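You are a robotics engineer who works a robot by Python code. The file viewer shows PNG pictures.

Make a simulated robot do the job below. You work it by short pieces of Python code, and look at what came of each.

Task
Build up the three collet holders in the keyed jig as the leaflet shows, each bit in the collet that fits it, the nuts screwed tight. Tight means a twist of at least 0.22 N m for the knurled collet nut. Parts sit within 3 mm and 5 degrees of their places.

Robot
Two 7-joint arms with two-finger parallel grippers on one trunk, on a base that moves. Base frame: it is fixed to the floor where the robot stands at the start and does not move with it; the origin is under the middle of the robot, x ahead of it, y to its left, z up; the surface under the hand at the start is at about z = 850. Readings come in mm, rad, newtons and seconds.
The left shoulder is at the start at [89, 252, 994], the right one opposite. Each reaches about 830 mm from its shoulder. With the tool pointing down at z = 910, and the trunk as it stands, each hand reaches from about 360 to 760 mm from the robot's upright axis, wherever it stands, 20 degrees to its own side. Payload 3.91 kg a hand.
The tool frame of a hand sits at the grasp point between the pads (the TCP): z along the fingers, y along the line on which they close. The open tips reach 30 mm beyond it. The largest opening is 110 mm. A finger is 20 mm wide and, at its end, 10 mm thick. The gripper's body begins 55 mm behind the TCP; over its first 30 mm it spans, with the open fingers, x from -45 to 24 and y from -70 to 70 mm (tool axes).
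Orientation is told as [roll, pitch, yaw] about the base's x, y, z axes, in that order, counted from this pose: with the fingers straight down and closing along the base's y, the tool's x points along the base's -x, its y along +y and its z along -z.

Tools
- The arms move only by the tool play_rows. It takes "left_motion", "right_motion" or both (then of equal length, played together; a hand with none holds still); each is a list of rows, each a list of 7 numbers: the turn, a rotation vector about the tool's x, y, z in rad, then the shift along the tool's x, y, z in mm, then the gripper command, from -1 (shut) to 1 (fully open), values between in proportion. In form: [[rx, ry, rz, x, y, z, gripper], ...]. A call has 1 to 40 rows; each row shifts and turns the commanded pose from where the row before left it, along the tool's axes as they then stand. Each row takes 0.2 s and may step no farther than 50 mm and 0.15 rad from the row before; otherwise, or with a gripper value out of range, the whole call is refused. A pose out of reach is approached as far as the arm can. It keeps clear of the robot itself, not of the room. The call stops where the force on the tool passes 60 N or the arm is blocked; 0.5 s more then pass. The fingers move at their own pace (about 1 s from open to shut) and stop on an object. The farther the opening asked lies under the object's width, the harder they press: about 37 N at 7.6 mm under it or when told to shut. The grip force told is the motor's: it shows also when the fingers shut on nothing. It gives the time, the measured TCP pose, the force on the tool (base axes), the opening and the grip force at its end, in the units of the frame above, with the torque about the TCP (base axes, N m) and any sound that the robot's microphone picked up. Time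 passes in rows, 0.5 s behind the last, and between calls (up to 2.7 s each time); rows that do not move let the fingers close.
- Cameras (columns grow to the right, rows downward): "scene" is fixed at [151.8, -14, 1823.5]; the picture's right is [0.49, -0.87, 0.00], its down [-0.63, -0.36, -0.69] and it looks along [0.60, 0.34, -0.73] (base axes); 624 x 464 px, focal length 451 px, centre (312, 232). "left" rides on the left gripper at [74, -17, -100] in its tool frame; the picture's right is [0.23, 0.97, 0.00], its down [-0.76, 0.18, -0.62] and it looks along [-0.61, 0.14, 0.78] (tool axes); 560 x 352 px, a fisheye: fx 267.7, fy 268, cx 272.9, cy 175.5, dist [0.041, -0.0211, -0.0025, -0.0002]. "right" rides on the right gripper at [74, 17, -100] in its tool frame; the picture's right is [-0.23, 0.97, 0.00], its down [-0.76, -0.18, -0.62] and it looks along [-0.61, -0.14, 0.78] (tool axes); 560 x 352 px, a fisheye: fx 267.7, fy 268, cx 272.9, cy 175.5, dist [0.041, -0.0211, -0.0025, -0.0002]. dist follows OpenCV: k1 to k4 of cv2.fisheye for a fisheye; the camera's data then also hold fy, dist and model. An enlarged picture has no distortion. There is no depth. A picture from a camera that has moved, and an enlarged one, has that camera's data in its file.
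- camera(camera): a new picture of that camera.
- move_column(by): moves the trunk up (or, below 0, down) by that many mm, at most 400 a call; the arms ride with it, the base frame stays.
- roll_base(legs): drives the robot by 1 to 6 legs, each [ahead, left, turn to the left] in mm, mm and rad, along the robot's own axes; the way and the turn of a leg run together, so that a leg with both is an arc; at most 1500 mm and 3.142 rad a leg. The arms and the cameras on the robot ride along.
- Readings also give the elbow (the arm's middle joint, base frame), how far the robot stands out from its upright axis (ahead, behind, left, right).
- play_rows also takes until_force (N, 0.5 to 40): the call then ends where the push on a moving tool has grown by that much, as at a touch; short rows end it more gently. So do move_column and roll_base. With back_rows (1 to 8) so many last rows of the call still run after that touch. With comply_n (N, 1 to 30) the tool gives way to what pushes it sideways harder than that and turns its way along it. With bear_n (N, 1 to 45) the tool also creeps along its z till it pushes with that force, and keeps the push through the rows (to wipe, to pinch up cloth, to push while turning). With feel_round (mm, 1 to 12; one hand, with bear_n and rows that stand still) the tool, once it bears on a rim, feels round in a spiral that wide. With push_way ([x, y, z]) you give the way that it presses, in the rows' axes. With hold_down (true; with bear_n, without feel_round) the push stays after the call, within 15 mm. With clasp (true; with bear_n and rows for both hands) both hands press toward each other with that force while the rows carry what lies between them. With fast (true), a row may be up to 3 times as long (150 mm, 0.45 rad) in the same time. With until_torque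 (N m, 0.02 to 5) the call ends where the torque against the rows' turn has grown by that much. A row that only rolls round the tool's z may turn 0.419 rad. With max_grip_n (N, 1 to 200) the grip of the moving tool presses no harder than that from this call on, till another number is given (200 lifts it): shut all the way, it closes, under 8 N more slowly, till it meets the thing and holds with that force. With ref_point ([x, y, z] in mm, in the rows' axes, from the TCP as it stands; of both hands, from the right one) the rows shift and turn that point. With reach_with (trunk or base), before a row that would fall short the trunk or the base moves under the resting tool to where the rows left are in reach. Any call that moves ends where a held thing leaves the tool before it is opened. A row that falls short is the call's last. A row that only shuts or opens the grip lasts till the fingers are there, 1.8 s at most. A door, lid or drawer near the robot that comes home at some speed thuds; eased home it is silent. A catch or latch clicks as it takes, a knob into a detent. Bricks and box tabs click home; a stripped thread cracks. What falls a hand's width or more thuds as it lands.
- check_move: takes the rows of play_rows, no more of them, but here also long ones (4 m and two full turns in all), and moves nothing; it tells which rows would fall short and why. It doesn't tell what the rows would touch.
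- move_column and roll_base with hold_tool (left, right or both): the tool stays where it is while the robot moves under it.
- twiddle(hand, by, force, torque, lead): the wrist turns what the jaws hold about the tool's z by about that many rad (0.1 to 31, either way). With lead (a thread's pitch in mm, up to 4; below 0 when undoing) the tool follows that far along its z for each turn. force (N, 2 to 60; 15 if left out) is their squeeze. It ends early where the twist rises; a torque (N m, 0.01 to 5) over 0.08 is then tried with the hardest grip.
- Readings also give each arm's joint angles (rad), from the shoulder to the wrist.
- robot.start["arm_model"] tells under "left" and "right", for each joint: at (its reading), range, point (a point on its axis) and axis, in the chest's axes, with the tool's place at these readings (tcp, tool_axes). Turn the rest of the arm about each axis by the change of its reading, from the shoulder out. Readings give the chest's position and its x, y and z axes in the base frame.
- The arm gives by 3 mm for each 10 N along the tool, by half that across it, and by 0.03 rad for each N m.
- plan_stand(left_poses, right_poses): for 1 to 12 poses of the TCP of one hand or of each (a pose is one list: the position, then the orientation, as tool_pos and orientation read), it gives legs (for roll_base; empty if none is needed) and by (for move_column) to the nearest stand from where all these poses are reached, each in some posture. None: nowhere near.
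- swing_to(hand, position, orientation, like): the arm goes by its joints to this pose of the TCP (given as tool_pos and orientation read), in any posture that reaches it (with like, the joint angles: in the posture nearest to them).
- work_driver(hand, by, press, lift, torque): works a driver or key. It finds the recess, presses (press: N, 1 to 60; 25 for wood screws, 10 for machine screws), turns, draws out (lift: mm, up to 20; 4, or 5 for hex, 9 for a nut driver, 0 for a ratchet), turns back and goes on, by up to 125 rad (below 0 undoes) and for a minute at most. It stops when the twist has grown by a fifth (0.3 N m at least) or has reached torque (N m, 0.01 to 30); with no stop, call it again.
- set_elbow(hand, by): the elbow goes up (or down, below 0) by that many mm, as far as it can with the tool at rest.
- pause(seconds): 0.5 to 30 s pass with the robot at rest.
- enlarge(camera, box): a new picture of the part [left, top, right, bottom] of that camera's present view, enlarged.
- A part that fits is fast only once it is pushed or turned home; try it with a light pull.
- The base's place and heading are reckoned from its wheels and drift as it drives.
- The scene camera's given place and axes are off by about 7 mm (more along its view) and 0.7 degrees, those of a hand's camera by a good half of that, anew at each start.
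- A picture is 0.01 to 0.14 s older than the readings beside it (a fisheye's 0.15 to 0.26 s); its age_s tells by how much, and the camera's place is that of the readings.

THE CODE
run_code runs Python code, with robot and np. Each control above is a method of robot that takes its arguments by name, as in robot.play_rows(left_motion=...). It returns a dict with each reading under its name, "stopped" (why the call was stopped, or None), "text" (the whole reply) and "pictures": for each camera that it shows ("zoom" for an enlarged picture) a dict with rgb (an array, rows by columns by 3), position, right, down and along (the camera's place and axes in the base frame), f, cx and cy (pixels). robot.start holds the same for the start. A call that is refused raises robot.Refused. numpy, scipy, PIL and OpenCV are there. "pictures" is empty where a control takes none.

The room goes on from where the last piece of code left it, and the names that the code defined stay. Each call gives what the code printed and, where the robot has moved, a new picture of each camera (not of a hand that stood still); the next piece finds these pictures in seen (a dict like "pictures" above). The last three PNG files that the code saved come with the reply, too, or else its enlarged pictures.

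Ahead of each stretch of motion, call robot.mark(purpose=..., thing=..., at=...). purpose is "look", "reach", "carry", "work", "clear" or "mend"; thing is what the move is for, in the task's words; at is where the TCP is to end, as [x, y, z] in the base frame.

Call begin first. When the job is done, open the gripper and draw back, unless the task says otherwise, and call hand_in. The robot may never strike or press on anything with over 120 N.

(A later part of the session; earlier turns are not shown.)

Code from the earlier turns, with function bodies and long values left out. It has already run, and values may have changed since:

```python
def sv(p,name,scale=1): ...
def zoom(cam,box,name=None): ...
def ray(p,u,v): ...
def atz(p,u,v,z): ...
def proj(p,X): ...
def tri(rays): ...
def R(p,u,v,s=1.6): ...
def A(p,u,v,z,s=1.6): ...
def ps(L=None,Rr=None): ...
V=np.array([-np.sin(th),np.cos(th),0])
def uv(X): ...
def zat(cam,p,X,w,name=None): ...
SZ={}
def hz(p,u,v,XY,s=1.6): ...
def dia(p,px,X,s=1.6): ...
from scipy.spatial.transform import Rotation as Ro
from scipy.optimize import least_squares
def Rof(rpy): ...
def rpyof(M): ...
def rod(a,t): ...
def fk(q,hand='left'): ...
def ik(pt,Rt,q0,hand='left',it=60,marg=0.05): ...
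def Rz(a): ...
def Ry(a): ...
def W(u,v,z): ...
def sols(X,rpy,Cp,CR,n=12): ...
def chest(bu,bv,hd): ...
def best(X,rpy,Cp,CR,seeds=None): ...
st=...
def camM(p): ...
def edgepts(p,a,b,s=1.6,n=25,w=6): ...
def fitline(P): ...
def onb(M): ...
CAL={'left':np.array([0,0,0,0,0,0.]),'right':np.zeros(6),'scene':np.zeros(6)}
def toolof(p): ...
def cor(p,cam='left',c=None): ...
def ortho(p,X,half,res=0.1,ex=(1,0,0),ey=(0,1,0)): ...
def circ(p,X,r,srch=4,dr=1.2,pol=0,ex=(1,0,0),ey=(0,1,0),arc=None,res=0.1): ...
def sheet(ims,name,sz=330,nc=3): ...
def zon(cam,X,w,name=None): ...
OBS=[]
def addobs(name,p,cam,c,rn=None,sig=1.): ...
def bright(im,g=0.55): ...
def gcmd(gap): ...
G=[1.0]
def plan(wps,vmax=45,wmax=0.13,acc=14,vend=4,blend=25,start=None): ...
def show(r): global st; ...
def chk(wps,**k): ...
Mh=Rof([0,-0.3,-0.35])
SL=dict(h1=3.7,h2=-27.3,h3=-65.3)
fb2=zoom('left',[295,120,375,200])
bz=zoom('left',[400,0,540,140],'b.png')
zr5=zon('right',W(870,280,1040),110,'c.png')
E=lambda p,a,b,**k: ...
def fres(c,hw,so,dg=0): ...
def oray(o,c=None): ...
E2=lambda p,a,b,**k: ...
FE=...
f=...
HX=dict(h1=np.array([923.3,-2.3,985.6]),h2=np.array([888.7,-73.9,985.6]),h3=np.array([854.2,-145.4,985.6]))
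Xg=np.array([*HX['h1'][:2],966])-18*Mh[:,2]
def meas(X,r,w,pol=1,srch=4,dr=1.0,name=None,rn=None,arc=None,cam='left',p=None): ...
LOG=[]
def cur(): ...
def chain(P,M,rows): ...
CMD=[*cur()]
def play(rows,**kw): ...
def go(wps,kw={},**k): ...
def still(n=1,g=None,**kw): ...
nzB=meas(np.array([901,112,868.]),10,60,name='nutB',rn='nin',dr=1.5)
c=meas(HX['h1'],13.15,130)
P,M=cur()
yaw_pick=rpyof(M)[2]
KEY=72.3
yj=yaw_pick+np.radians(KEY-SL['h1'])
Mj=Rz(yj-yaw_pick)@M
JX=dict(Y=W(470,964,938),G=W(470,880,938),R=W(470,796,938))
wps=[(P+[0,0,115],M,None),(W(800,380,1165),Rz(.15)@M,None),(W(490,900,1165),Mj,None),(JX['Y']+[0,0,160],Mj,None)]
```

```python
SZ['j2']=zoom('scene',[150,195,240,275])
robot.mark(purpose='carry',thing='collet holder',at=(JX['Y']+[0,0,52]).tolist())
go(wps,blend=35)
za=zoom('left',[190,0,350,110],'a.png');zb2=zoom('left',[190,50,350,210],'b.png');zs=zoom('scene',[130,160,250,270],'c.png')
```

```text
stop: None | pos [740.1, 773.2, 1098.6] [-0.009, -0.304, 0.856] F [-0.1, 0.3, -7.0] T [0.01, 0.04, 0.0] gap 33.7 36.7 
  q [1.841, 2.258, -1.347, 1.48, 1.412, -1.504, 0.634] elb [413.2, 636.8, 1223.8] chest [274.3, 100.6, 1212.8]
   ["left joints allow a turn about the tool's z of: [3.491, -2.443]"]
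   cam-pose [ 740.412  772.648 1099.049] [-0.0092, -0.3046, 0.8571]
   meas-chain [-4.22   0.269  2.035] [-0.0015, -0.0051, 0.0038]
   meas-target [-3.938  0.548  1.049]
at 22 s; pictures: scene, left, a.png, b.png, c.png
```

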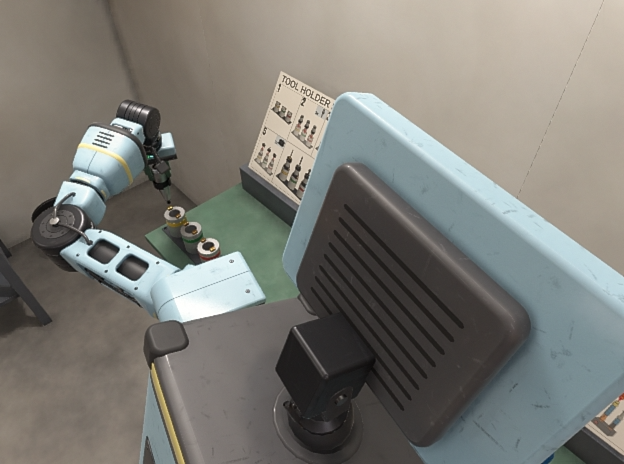

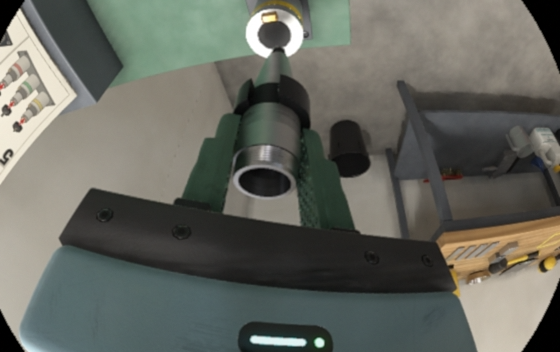

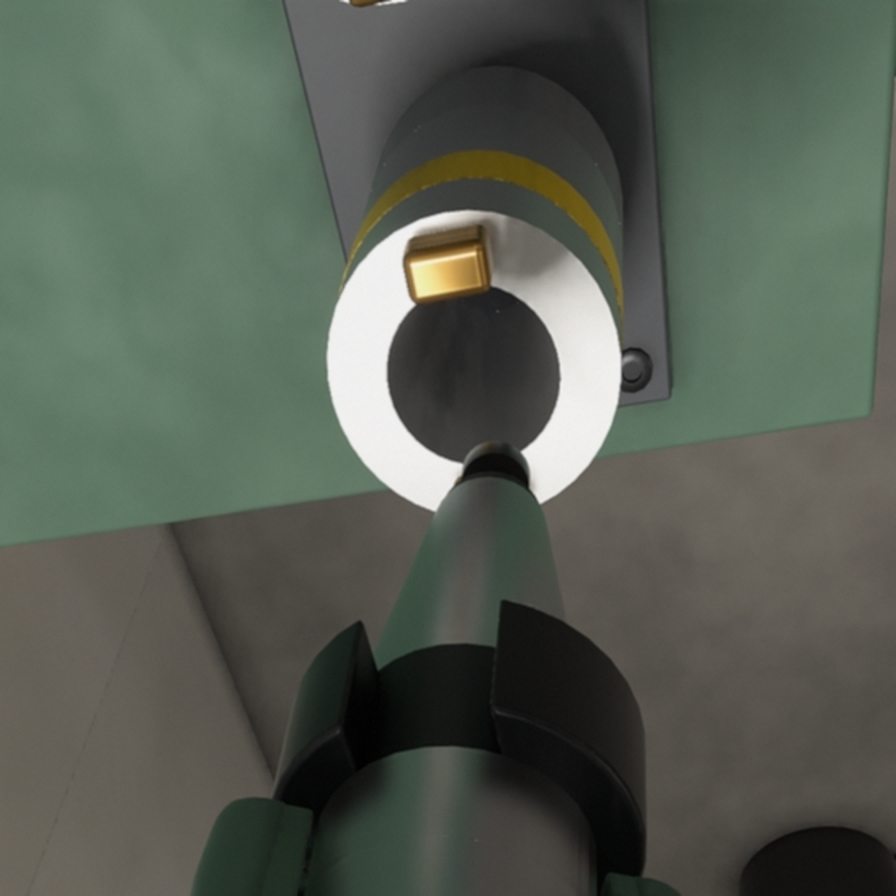

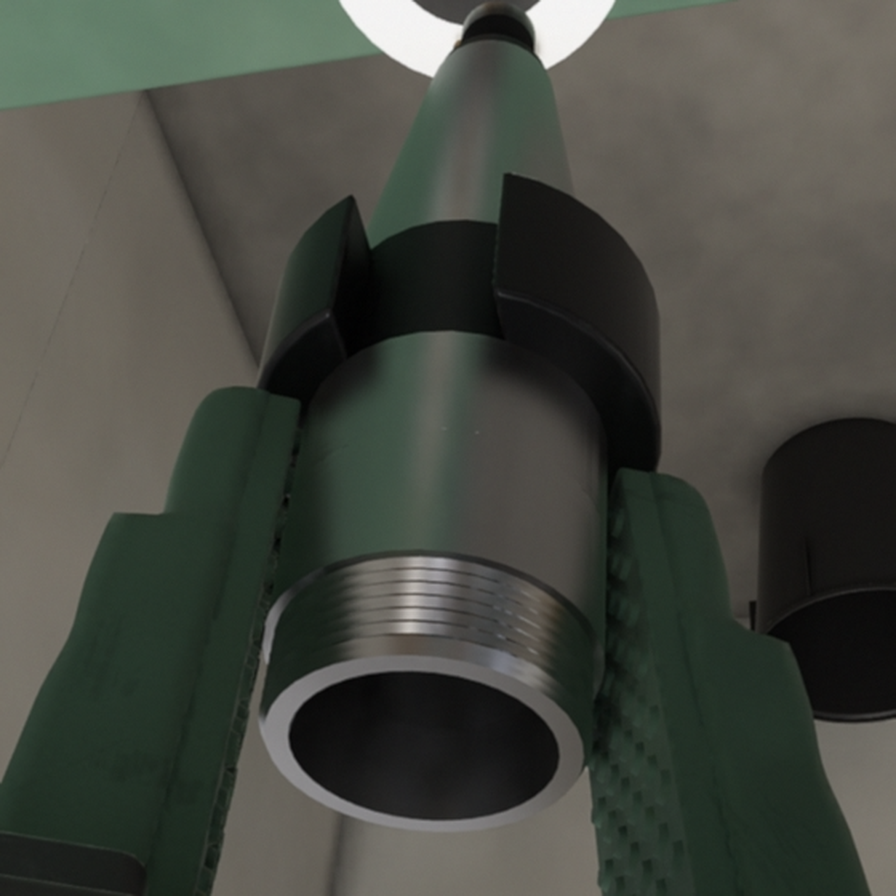

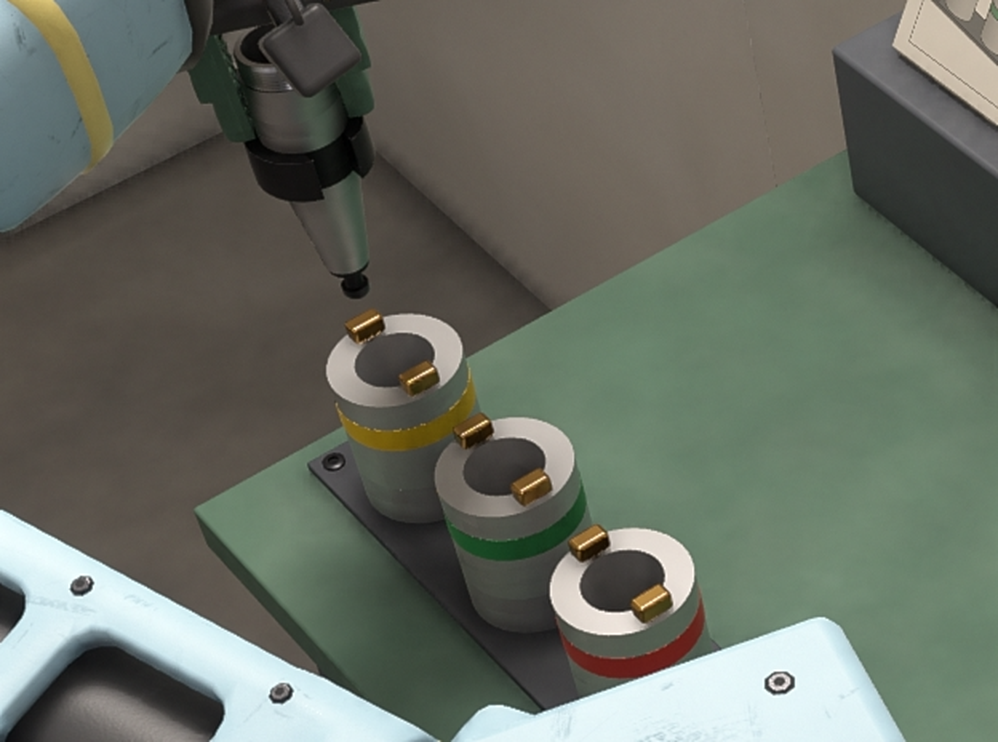

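```python
vs=[]
for n,px in dict(Y=(394,360),G=(504,466),R=(622,581)).items():
    X=A(zs,*px,938);c=circ(SZ['j2'],X,16.5,pol=1);c2=circ(SZ['j2'],X,28,pol=-1);print(n,uv(c['X']),c['r'],uv(c2['X']),c2['r'])
X=A(cor(za),474,375,938);c=circ(cor(za),X,16.5,pol=1,dr=1.5);c2=circ(cor(za),X,28,pol=-1,dr=1.5);print(c['X'],c['r'],c2['X'],c2['r'],uv(c['X']));addobs('jY',za,'left',c2,'jout')
for a,b in (((287,15),(340,245)),((649,15),(670,370))):
    E_=edgepts(za,a,b);Pp=np.array([atz(cor(za),*e,856) for e in E_]);l=fitline(Pp[:,:2]);print('plate dir',np.degrees(np.arctan2(l[0],-l[1]))%180)
P,M=cur();t=np.array([-7.75,.08,-3.35]);c3=meas(P+M@t,13.15,130);top=c3['Xr']
for dz,pts in ((39,[(329,315),(497,293)]),(58,[(353,195),(505,172)])):
    Q=[A(cor(zb2),*q,top[2]-dz) for q in pts];d=Q[1]-Q[0];m=(Q[0]+Q[1])/2-top;print(dz,np.linalg.norm(d),(np.degrees(np.arctan2(d[1],d[0]))+90)%180,np.degrees(np.arctan2(m[1],m[0]))%180,np.linalg.norm(m[:2]))
sheet([c,c2,c3],'a.png')
```

```text
Y [481.451 964.466 938.   ] 16.36782621822015 [481.452 964.492 938.   ] 27.79990486120528
G [481.721 880.509 938.   ] 16.37346997468233 [481.703 880.473 938.   ] 27.800845593144803
R [481.999 796.446 938.   ] 16.369737019681725 [481.98  796.445 938.   ] 27.818938042869785
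[752.916 776.26  938.   ] 15.838618855892394 [752.916 776.254 938.   ] 26.83345842638614 [476.866 970.598 938.   ]
plate dir 71.7077186048423
plate dir 72.40707816442989
None X [ 745.103  777.52  1104.568] r 13.226 mad 0.045 byR [ 744.747  776.986 1104.98 ] tool [-7.684  0.122 -3.33 ]
39 17.464284305137607 73.74045417658624 72.32653730905673 22.34018784104757
58 16.934820132955323 73.77393015461271 72.25215544044799 23.143967227969576
at 22 s; pictures: a.png
```

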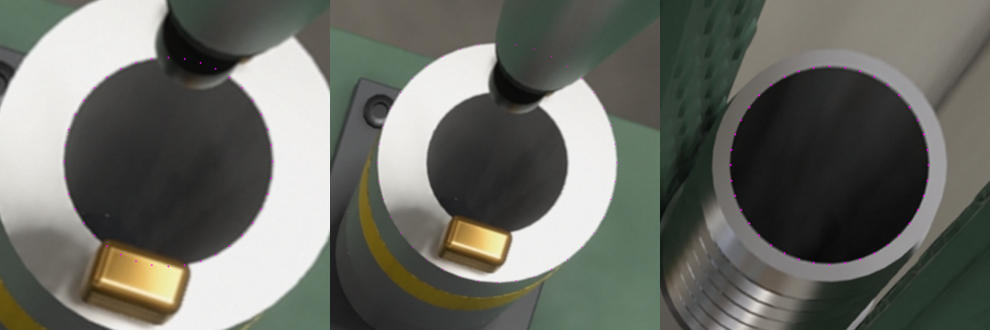

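```python
def est_cmd(nmax=6):
    P,M=cur();items=[(np.zeros(3),np.eye(3),P,M)];tp,tM=np.zeros(3),np.eye(3)
    for i in range(len(LOG)-1,max(0,len(LOG)-1-nmax),-1):
        rows,kw=LOG[i][:2]
        if rows is None or any(k!='max_grip_n' for k in kw): break
        p,m=chain(np.zeros(3),np.eye(3),rows);tp,tM=tp+tM@(-m.T@p),tM@m.T;items.append((tp,tM,*LOG[i-1][2:4]))
    def res(x):
        Mc=Ro.from_rotvec(x[3:]).as_matrix()@M;Pc=P+x[:3]
        return np.concatenate([np.r_[(Pc+Mc@a-c)/1.0,Ro.from_matrix(Mc@b@d.T).as_rotvec()/0.004] for a,b,c,d in items])
    f=least_squares(res,np.zeros(6),x_scale=[1]*3+[.003]*3);x=f.x
    print('   cmd-meas',x[:3],np.round(x[3:],4).tolist(),'n',len(items),'rms %.2f'%np.sqrt((f.fun**2).mean()))
    return P+x[:3],Ro.from_rotvec(x[3:]).as_matrix()@M
q=cor(za);JY=q['position']+(c2['X']-q['position'])*28.05/c2['r'];print(JY,uv(JY))
t=c3['t'];Mj=Rof([-0.001,-0.304,0.846])
def Pfor(X,t,M): return np.array(X)-M@t
go([(Pfor(JY+[0,0,58+90],t,Mj),Mj,None),(Pfor(JY+[0,0,58+26],t,Mj),Mj,None)],start=est_cmd(),vmax=25,blend=12)
c2=meas(JY,28.05,120,pol=-1,arc=np.radians([140,320]),name='jY',rn='jout');P,M=cur();c3=meas(P+M@t,13.15,130)
za=zoom('left',[190,0,350,130],'a.png');zs=zoom('scene',[130,160,220,250],'c.png');sheet([c2,c3],'b.png')
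```

```text
[756.083 780.414 927.19 ] [478.597 975.526 927.19 ]
   cmd-meas [ 0.453 -0.63  -0.437] [0.0035, 0.0024, 0.0002] n 2 rms 0.57
stop: None | pos [753.8, 774.4, 1005.1] [0.0, -0.309, 0.845] F [0.7, -0.2, -6.5] T [0.03, 0.02, 0.01] gap 33.7 36.6 
  q [1.939, 2.236, -1.63, 1.464, 1.358, -1.297, 0.667] elb [420.9, 641.5, 1197.7] chest [274.4, 100.6, 1212.7]
   ["left joints allow a turn about the tool's z of: [3.665, -2.443]"]
   cam-pose [ 753.61   774.319 1005.531] [0.0, -0.3076, 0.8459]
   meas-chain [-1.905 -1.4    1.452] [0.0054, -0.0043, 0.0042]
   meas-target [ 1.633 -1.269 -0.182]
jY X [753.734 779.493 927.19 ] r 27.468 mad 0.018 byR [754.967 781.46  923.898] tool [18.605  3.619 80.187]
None X [ 757.868  779.68  1011.031] r 13.260 mad 0.023 byR [ 757.352  778.911 1011.623] tool [-7.528  0.149 -3.557]
at 24 s; pictures: scene, left, a.png, c.png, b.png
```

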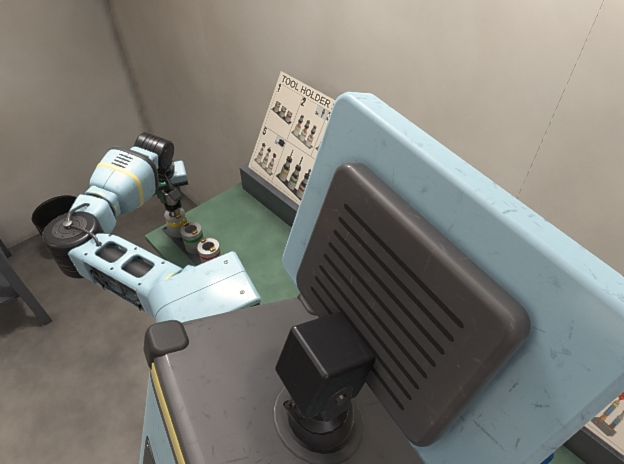

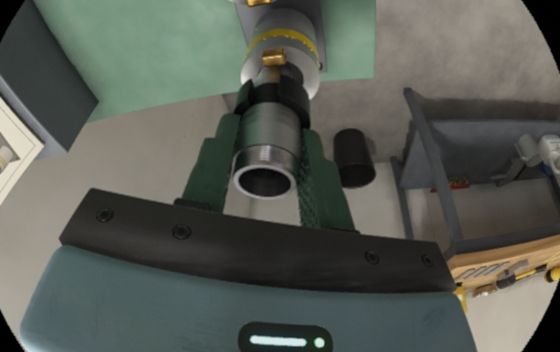

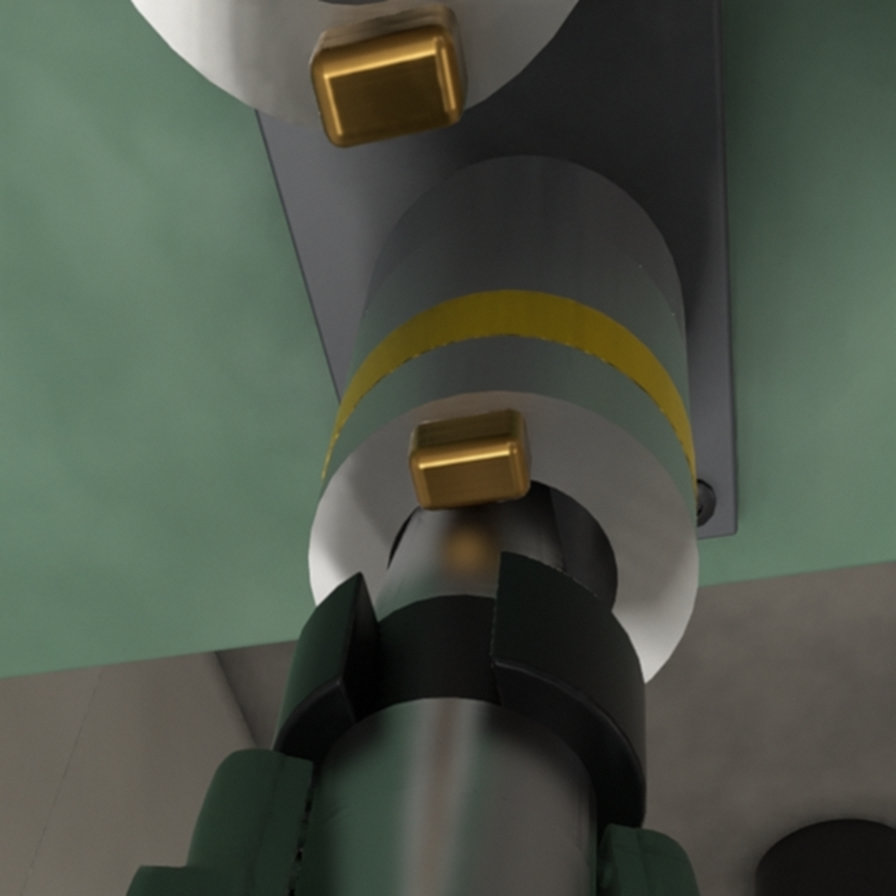

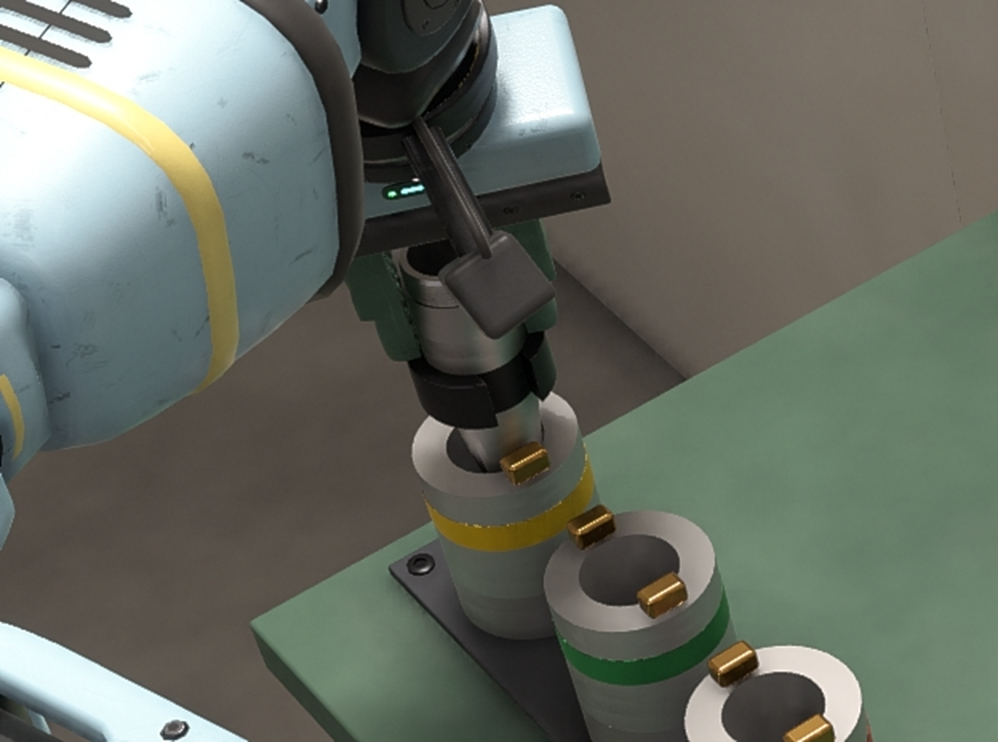

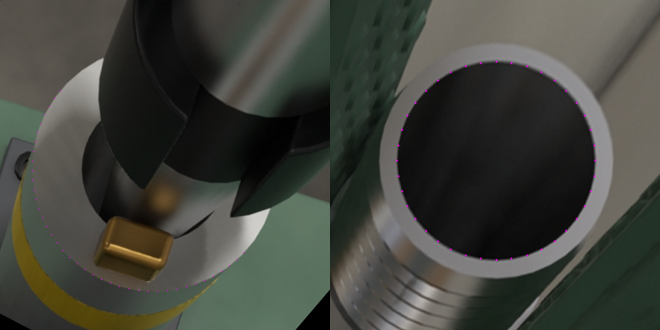

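```python
def rel(steps,kw={},g=None,dR=None):
    """steps: world shifts, one per row"""
    P,M=cur();rows=[]
    for i,d in enumerate(steps):
        rv=np.zeros(3) if (dR is None or i>0) else M.T@np.array(dR)
        gg=G[0] if g is None else (g[i] if np.ndim(g) else g)
        rows.append([*map(float,rv),*map(float,M.T@np.array(d,float)),float(gg)]);M=M@Ro.from_rotvec(rv).as_matrix()
    return play(rows,**kw)
rel([(-1.2,1.4,-3),(-1.1,1.3,-4)]+[(0,0,-4)]*3+[(0,0,-2)]*9,kw=dict(until_force=10))
P,M=cur();c3=meas(P+M@t,13.15,130);c2=meas(JY-[0,0,3],28.05,130,pol=-1,arc=np.radians([140,320]),name='jY',rn='jout')
za=zoom('left',[190,0,350,130],'a.png');zs=zoom('scene',[130,160,220,250],'c.png');sheet([c2,c3],'b.png')
```

```text
stop: stopped in row 13 (left hand): the force on the tool changed by as much as was asked; the commanded pose now lies on the row's line, as far along as the tool got | pos [750.6, 777.1, 979.4] [-0.006, -0.318, 0.849] F [3.3, 1.9, -5.6] T [0.05, -0.14, 0.01] gap 33.7 37.0 
  q [1.96, 2.239, -1.712, 1.454, 1.349, -1.22, 0.668] elb [418.1, 637.9, 1192.0] chest [274.3, 100.5, 1212.7]
   ["left joints allow a turn about the tool's z of: [3.665, -2.443]", "stopped in row 13 (left hand): the force on the tool changed by as much as was asked; the commanded pose now lies on the row's line, as far along as the tool got"]
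   cam-pose [750.812 777.134 979.757] [-0.0051, -0.3172, 0.8474]
   meas-chain [-2.255 -1.096 12.682] [0.0093, -0.0143, 0.0041]
None X [755.396 782.484 985.317] r 13.339 mad 0.089 byR [754.502 781.166 986.313] tool [-6.964  0.03  -4.243]
jY X [756.243 782.697 924.19 ] r 28.493 mad 0.032 byR [755.246 781.244 926.238] tool [11.2   -0.235 53.024]
at 27 s; pictures: scene, left, a.png, c.png, b.png
```

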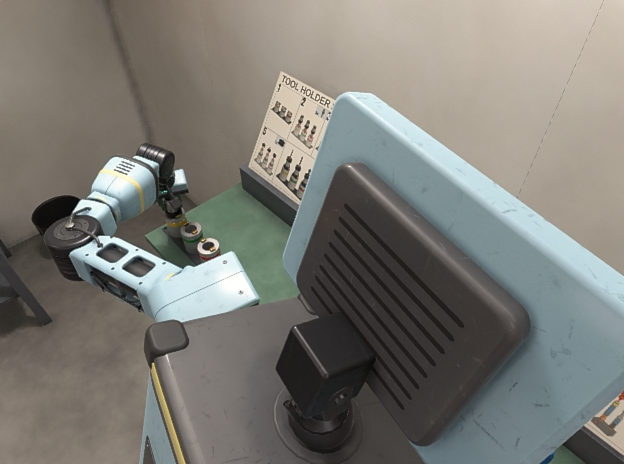

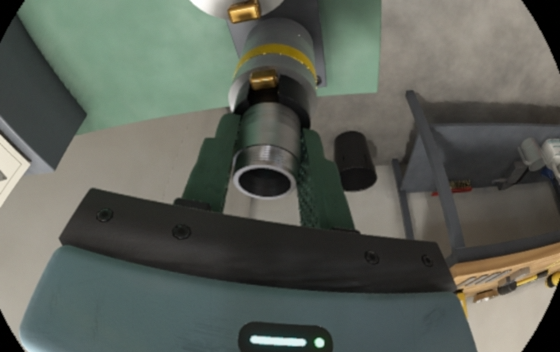

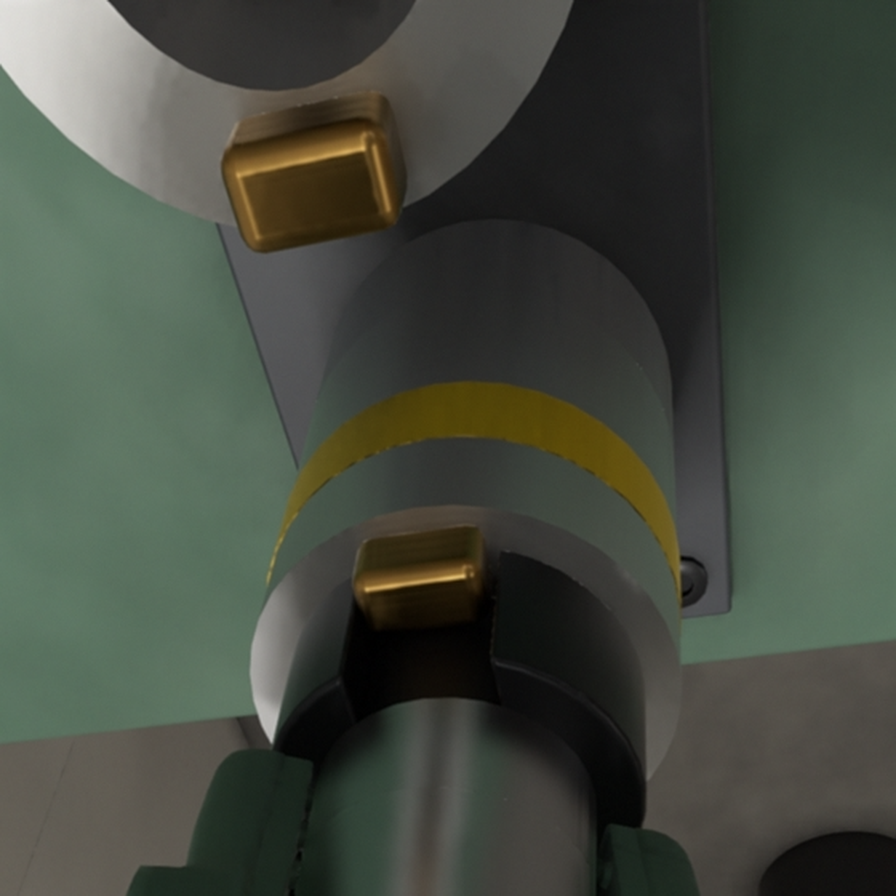

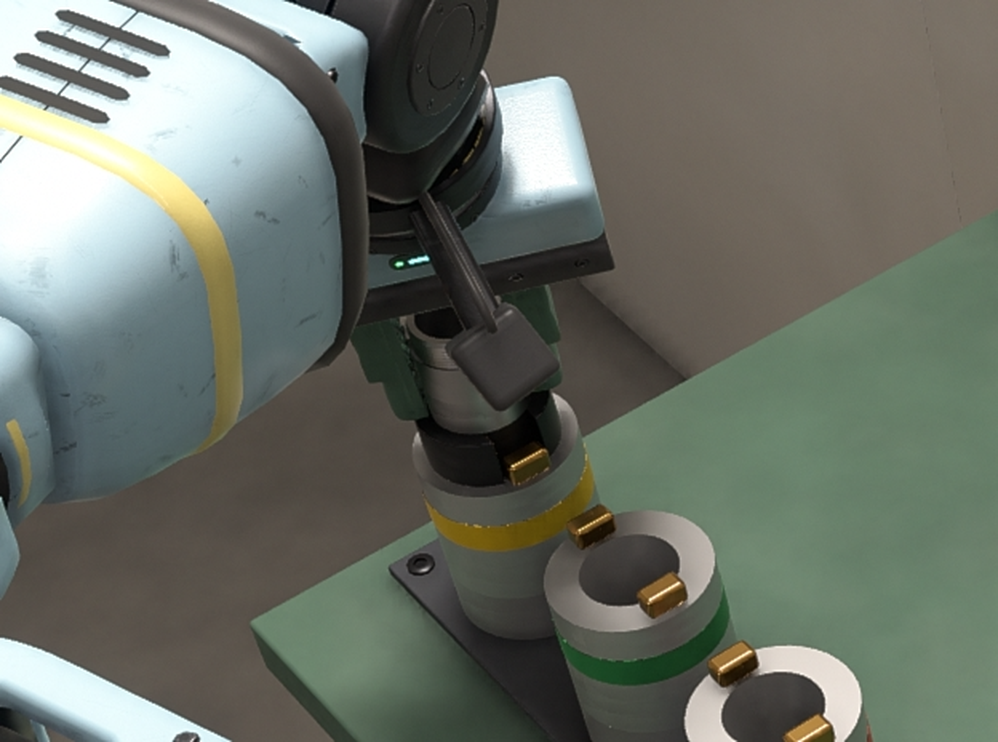

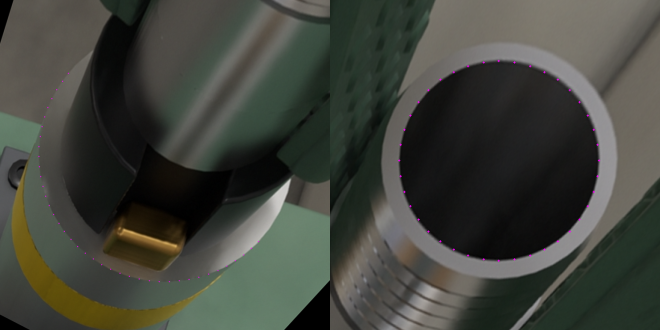

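```python
P,M=cur()
robot.mark(purpose='clear',thing='collet holder',at=(P+[0,0,80]).tolist())
still(1,gcmd(62))
c3=meas(np.array([755,781.5,985.]),13.15,130,name='HY',rn='hin');za=zoom('left',[190,0,350,130])
Mh=Rof([0,-0.3,-0.50])
Xg=np.array([*HX['h2'][:2],967])-18*Mh[:,2]
robot.mark(purpose='reach',thing='collet holder',at=Xg.tolist())
go([(P+[0,0,75],M,None),(W(520,860,1110),Rof([0,-.3,.7]),None),(W(800,330,1125),Mh,None),(Xg+[0,0,95],Mh,None),(Xg+[0,0,50],Mh,None)],blend=40,start=est_cmd())
c=meas(HX['h2'],13.15,100,srch=7,name='h2',rn='hin')
zs=zoom('scene',[140,180,230,260],'c.png');sheet([c3,za,c],'b.png',sz=400)
```

```text
stop: None | pos [753.5, 776.7, 979.0] [-0.002, -0.305, 0.845] F [1.0, 0.1, -0.1] T [0.03, 0.06, 0.04] gap 61.5 0.1 
  q [1.958, 2.225, -1.714, 1.435, 1.361, -1.23, 0.658] elb [424.5, 638.4, 1192.3] chest [273.9, 100.0, 1212.7]
   ["left joints allow a turn about the tool's z of: [3.665, -2.443]"]
   cam-pose [752.614 776.198 979.496] [-0.0016, -0.3039, 0.8442]
   meas-chain [-0.453 -2.033 12.42 ] [0.0016, -0.0029, 0.002]
HY X [757.158 781.748 985.   ] r 13.216 mad 0.037 byR [756.842 781.285 985.358] tool [-8.831 -0.107 -2.863]
   cmd-meas [-0.901  0.468  0.131] [0.0039, -0.0057, 0.001] n 2 rms 0.82
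stop: None | pos [883.3, -71.3, 1036.7] [-0.008, -0.296, -0.501] F [-0.5, -0.3, 0.4] T [0.02, 0.03, 0.0] gap 61.5 0.0 
  q [1.772, 0.489, -1.337, 1.346, 1.199, -1.524, 0.883] elb [750.3, 249.7, 1178.2] chest [273.8, 100.0, 1212.9]
   ["left joints allow a turn about the tool's z of: [3.84, -2.967]"]
   cam-pose [ 883.341  -71.564 1035.698] [-0.0082, -0.296, -0.4991]
   meas-chain [ 0.086 -1.679 10.592] [0.0004, -0.0013, 0.0015]
   meas-target [-0.691 -0.214  1.502]
h2 X [888.413 -72.145 985.6  ] r 13.094 mad 0.018 byR [888.85  -72.304 985.059] tool [ 9.664  2.605 48.927]
at 35 s; pictures: scene, left, c.png, b.png
```

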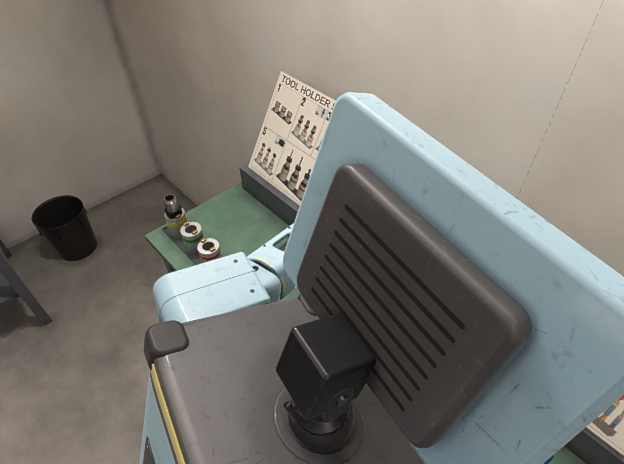

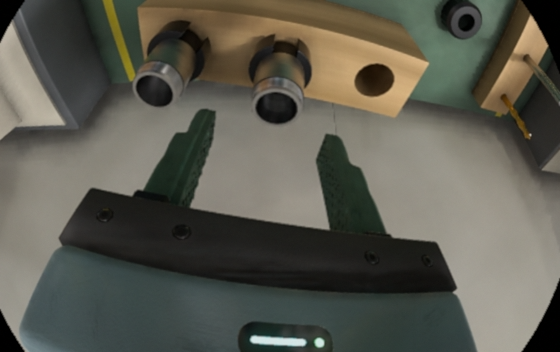

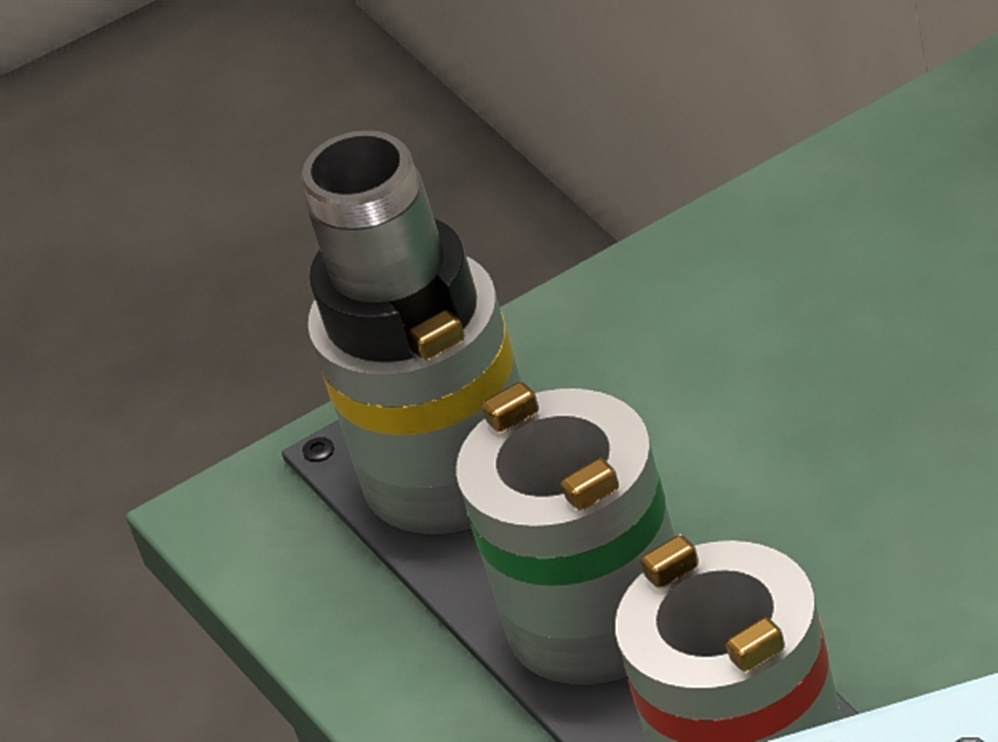

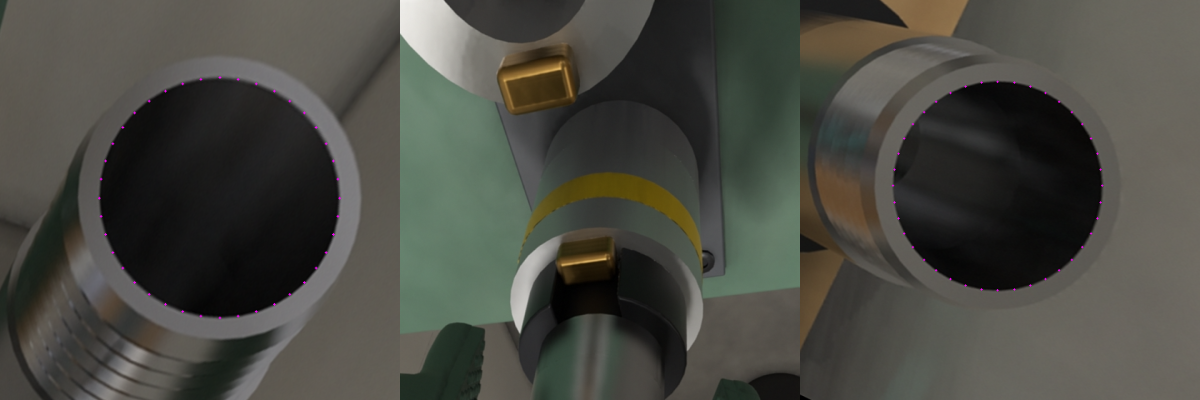

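```python
JX=dict(Y=np.array([756.2,781.3,926.]));JX['G']=JX['Y']-85*V;JX['R']=JX['Y']-170*V
def play(rows,**kw):
    r=robot.play_rows(left_motion=rows,**kw);G[0]=rows[-1][6];show(r);LOG.append((rows if r['stopped'] is None else None,kw,*cur()));return r
Xg=np.array([888.8,-73.0,967])-18*Mh[:,2]
go([(Xg,Mh,None)],start=est_cmd())
c=meas(HX['h2'],13.15,130,name='h2',rn='hin');P,M=cur()
dy=float(np.clip(c['t'][1],-3,3))
play([[0,0,0,0,dy,0,gcmd(44)],[0,0,0,0,0,0,-1.]])
c1=meas(HX['h2'],13.15,130,srch=6);t=c1['t']
sheet([c,c1,c1['p']],'a.png')
```

```text
cmd-meas [ 0.056  0.14  -0.082] [0.003, -0.0049, 0.0007] n 3 rms 0.80
stop: None | pos [882.0, -67.7, 983.7] [-0.006, -0.296, -0.501] F [0.1, -0.4, -0.8] T [-0.03, 0.01, 0.02] gap 61.5 0.0 
  q [1.686, 0.494, -1.354, 1.347, 1.14, -1.449, 0.894] elb [747.7, 253.9, 1149.1] chest [273.8, 100.0, 1212.9]
   ["left joints allow a turn about the tool's z of: [3.84, -2.967]"]
   cam-pose [882.525 -68.022 983.377] [-0.0071, -0.2963, -0.5003]
   meas-target [-1.606  2.427 -0.819]
h2 X [890.67  -71.805 985.6  ] r 13.328 mad 0.016 byR [889.271 -71.26  986.604] tool [-7.594  0.41  -1.394]
stop: None | pos [882.3, -67.5, 983.4] [-0.001, -0.301, -0.499] F [0.2, -0.7, -0.3] T [-0.03, -0.02, -0.01] gap 33.6 36.9 
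  q [1.686, 0.494, -1.358, 1.349, 1.134, -1.449, 0.895] elb [747.7, 253.9, 1149.1] chest [273.9, 100.0, 1212.8]
   ["left joints allow a turn about the tool's z of: [3.84, -2.967]"]
   cam-pose [882.83  -67.97  983.594] [-0.0012, -0.3004, -0.4993]
None X [892.105 -72.62  985.6  ] r 13.477 mad 0.011 byR [889.52  -71.624 987.433] tool [-7.701  0.154 -1.436]
at 37 s; pictures: scene, left, a.png
```

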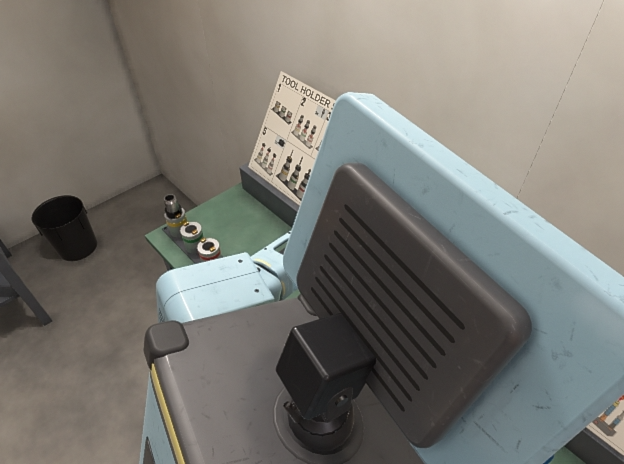

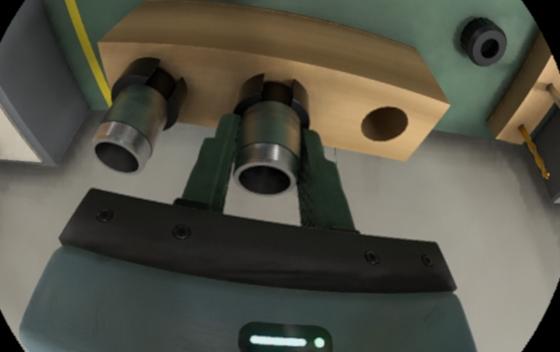

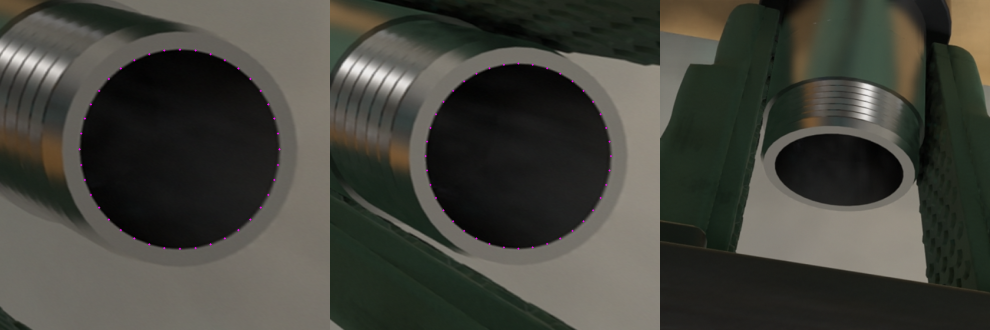

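```python
KEY=72.0
def carry_holder(n,sock,t):
    P,M=cur();rp=rpyof(M);yj=rp[2]+np.radians(KEY-SL[n]);Mj=Rof([0,rp[1],yj]);print(yj)
    robot.mark(purpose='carry',thing='collet holder',at=Pfor(JX[sock]+[0,0,59.5],t,Mj).tolist())
    E=Pfor(JX[sock]+[0,0,59.5+42],t,Mj)
    wps=[(P+[0,0,115],M,None),(W(800,370,1160),Rof([0,rp[1],rp[2]+.2]),None),(W(520,720,1160),Rof([0,rp[1],yj-.1]),None),(E+[0,0,85],Mj,None),(E,Mj,None)]
    s=est_cmd();rows,_=plan(wps,blend=35,start=s);r=robot.check_move(left_motion=rows)['text'];print(len(rows),r)
    if 'every row' in r: go(wps,blend=35,start=s)
    return Mj
Mj=carry_holder('h2','G',t)
def look_sock(sock,t):
    P,M=cur();a=np.degrees(rpyof(M)[2])+190
    c2=meas(JX[sock],28.05,120,pol=-1,arc=np.radians([a-110,a+110]),name='j'+sock,rn='jout',srch=6);c3=meas(P+M@t,13.15,130)
    print('offset',c2['Xr']-c3['Xr']);return c2,c3
c2,c3=look_sock('G',t)
za=zoom('left',[190,0,350,130],'a.png');sheet([c2,c3],'b.png')
```

```text
1.2338369909372866
   cmd-meas [ 0.588 -1.254  0.242] [0.0012, 0.0014, -0.0012] n 5 rms 0.89
28 every row is in reach
stop: None | pos [724.0, 693.3, 1023.8] [0.0, -0.297, 1.232] F [0.1, 0.5, -6.8] T [-0.04, 0.03, -0.03] gap 33.6 36.8 
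  q [1.63, 2.306, -1.529, 1.824, 1.408, -1.312, 1.37] elb [404.0, 629.8, 1261.2] chest [273.7, 101.2, 1214.1]
   ["left joints allow a turn about the tool's z of: [4.363, -1.571]"]
   cam-pose [ 723.921  694.    1023.648] [0.0005, -0.2962, 1.2327]
   meas-target [-3.923  0.151 -0.202]
jG X [728.889 701.467 926.   ] r 27.984 mad 0.021 byR [728.949 701.726 925.584] tool [20.55  -2.591 96.09 ]
None X [ 725.918  700.965 1027.27 ] r 13.093 mad 0.030 byR [ 726.015  701.434 1026.949] tool [-7.772  0.18  -1.244]
offset [   2.935    0.291 -101.365]
at 43 s; pictures: scene, left, a.png, b.png
```

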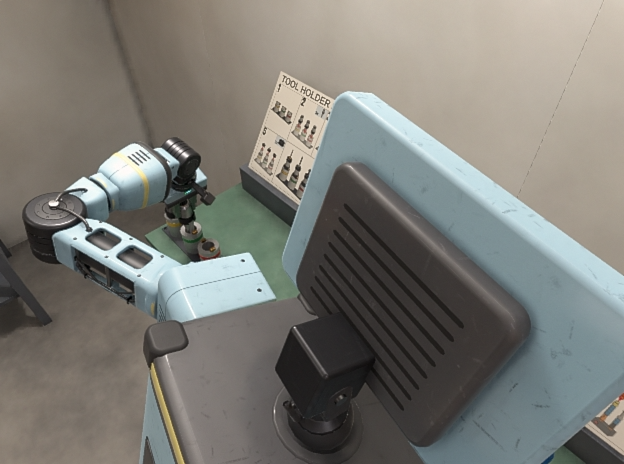

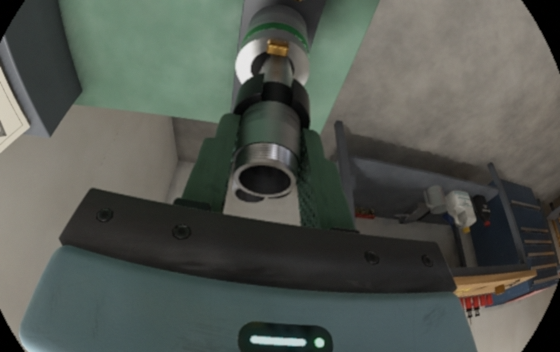

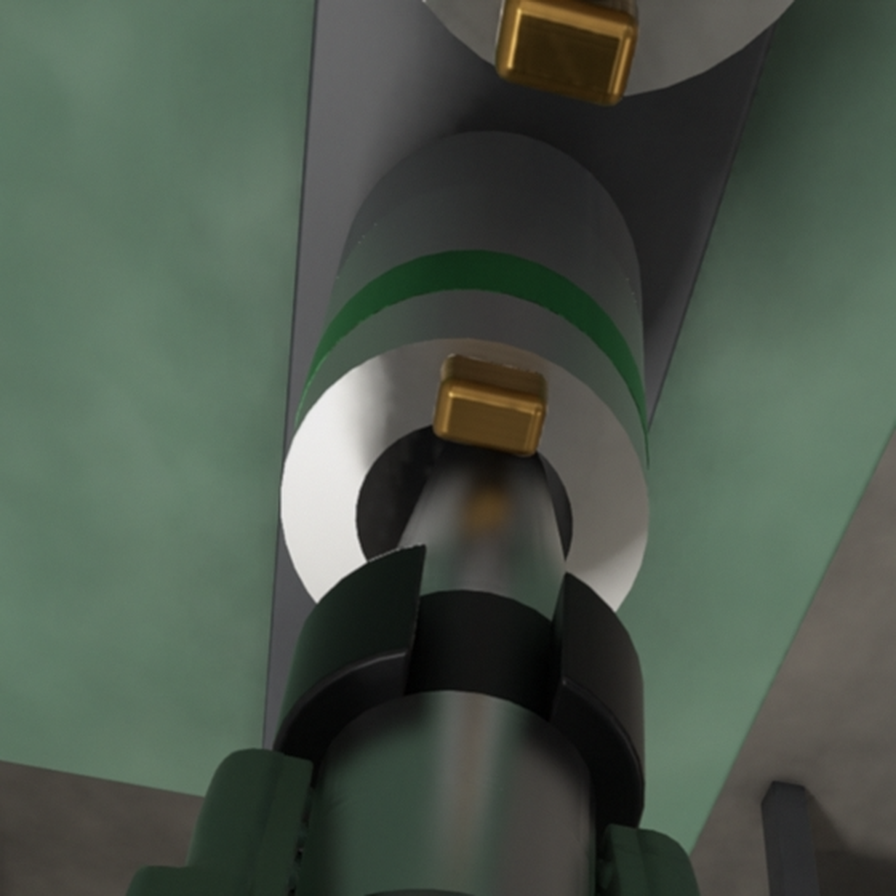

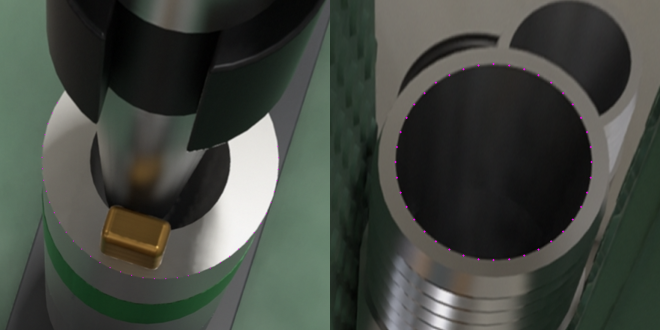

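```python
def slotang(p,top,pts):
    for dz,pp in pts:
        Q=[A(cor(p),*q,top[2]-dz) for q in pp];d=Q[1]-Q[0];m=(Q[0]+Q[1])/2-top;print(dz,np.linalg.norm(d),(np.degrees(np.arctan2(d[1],d[0]))+90)%180,np.degrees(np.arctan2(m[1],m[0]))%180)
slotang(za,c3['Xr'],[(58,[(426,545),(567,571)])])
rel([(1.5,.15,-4),(1.4,.15,-4.5)]+[(0,0,-5)]*5+[(0,0,-3)]*2+[(0,0,-2)]*5,kw=dict(until_force=10))
c2,c3=look_sock('G',t)
za=zoom('left',[190,0,350,130],'a.png')
```

```text
58 16.876968911685957 73.82621585977202 73.31450615510667
stop: stopped in row 14 (left hand): the force on the tool changed by as much as was asked; the commanded pose now lies on the row's line, as far along as the tool got | pos [728.7, 694.9, 980.2] [0.008, -0.303, 1.228] F [-1.7, 1.2, -4.9] T [0.02, 0.12, -0.03] gap 33.6 37.3 
  q [1.656, 2.262, -1.656, 1.803, 1.347, -1.222, 1.412] elb [415.9, 634.0, 1250.9] chest [274.3, 101.0, 1213.3]
   ["left joints allow a turn about the tool's z of: [4.363, -1.571]", "stopped in row 14 (left hand): the force on the tool changed by as much as was asked; the commanded pose now lies on the row's line, as far along as the tool got"]
   cam-pose [728.565 695.122 981.154] [0.0076, -0.3023, 1.229]
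jG X [729.756 701.391 926.   ] r 28.222 mad 0.025 byR [729.625 700.728 926.811] tool [11.194  0.279 54.432]
None X [730.844 703.284 984.819] r 13.360 mad 0.056 byR [730.49  701.543 985.988] tool [-7.389  0.143 -1.764]
offset [ -0.865  -0.815 -59.177]
at 47 s; pictures: scene, left, a.png
```

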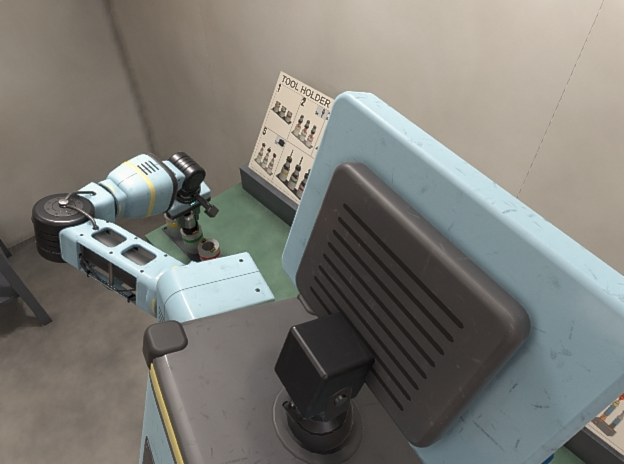

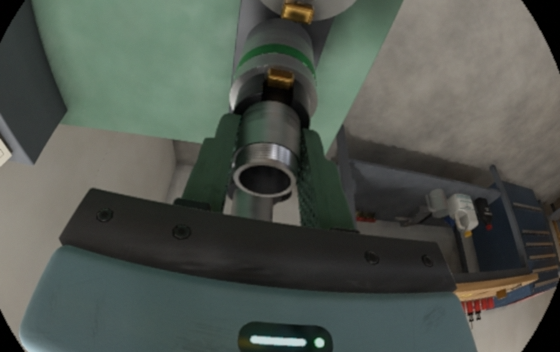

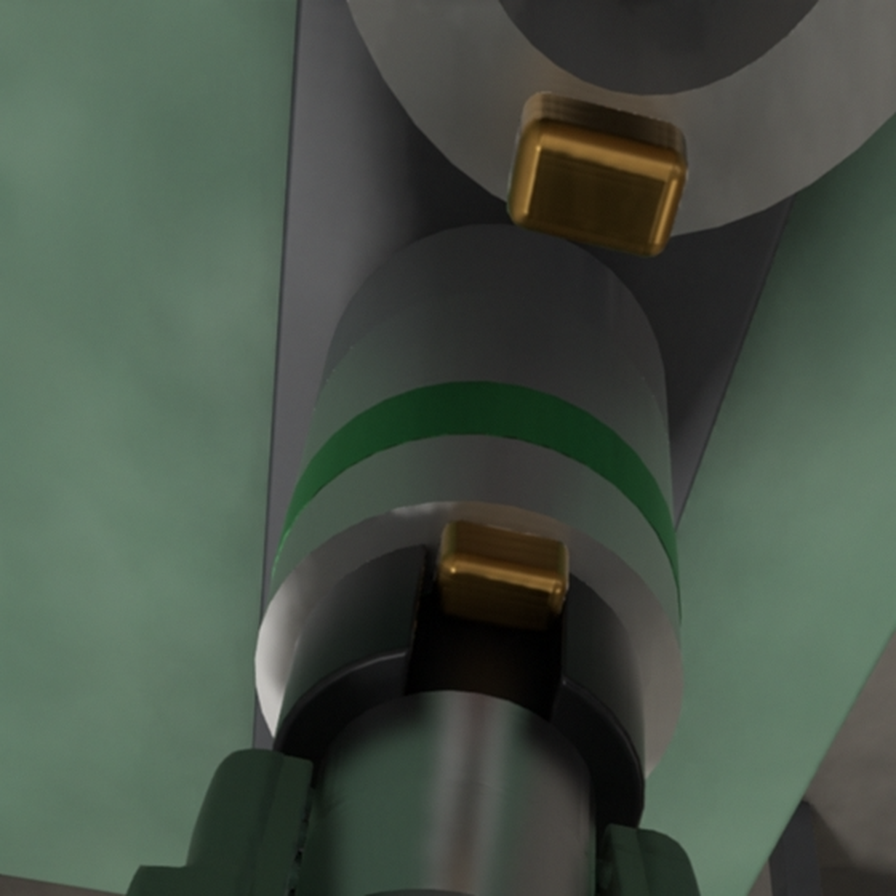

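```python
P,M=cur()
robot.mark(purpose='clear',thing='collet holder',at=(P+[0,0,80]).tolist())
still(1,gcmd(62))
c3=meas(JX['G']+[0,0,59.4],13.15,130,name='HG',rn='hin')
Mh=Rof([0,-0.3,-0.68])
Xg=np.array([854.8,-143.5,967])-18*Mh[:,2]
robot.mark(purpose='reach',thing='collet holder',at=Xg.tolist())
go([(P+[0,0,75],M,None),(W(520,780,1110),Rof([0,-.3,1.05]),None),(W(800,330,1135),Rof([0,-.3,-.4]),None),(Xg+[0,0,110],Mh,None),(Xg+[0,0,45],Mh,None)],blend=40,start=est_cmd())
c=meas(HX['h3'],13.15,100,srch=7,name='h3',rn='hin')
zs=zoom('scene',[140,180,230,260],'c.png');sheet([c3,c],'b.png',sz=400)
```

```text
stop: None | pos [729.0, 694.3, 981.5] [-0.001, -0.296, 1.232] F [0.7, -0.2, -1.2] T [0.0, 0.0, 0.02] gap 61.9 0.1 
  q [1.66, 2.262, -1.656, 1.801, 1.353, -1.218, 1.41] elb [415.9, 634.0, 1250.9] chest [274.3, 100.7, 1213.4]
   ["left joints allow a turn about the tool's z of: [4.363, -1.571]"]
   cam-pose [728.765 693.828 981.545] [-0.001, -0.2954, 1.2316]
HG X [728.598 700.957 985.4  ] r 13.047 mad 0.013 byR [728.761 701.822 984.816] tool [-8.648  2.603 -0.749]
   cmd-meas [-0.1    0.647 -0.195] [0.0046, 0.0027, -0.0] n 2 rms 0.61
stop: None | pos [854.1, -140.1, 1028.1] [0.002, -0.302, -0.681] F [0.2, 0.0, -0.4] T [-0.02, -0.01, 0.01] gap 61.9 0.1 
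  q [1.71, 0.29, -1.243, 1.199, 1.105, -1.534, 0.721] elb [735.5, 190.7, 1159.2] chest [272.6, 100.0, 1215.1]
   ["left joints allow a turn about the tool's z of: [3.665, -2.967]"]
   cam-pose [ 853.402 -140.449 1028.215] [0.0009, -0.302, -0.6801]
   meas-target [ 2.738 -0.294 -0.981]
h3 X [ 853.969 -141.57   985.6  ] r 12.996 mad 0.018 byR [ 855.045 -142.215  984.184] tool [10.54   0.375 42.954]
at 53 s; pictures: scene, left, c.png, b.png
```

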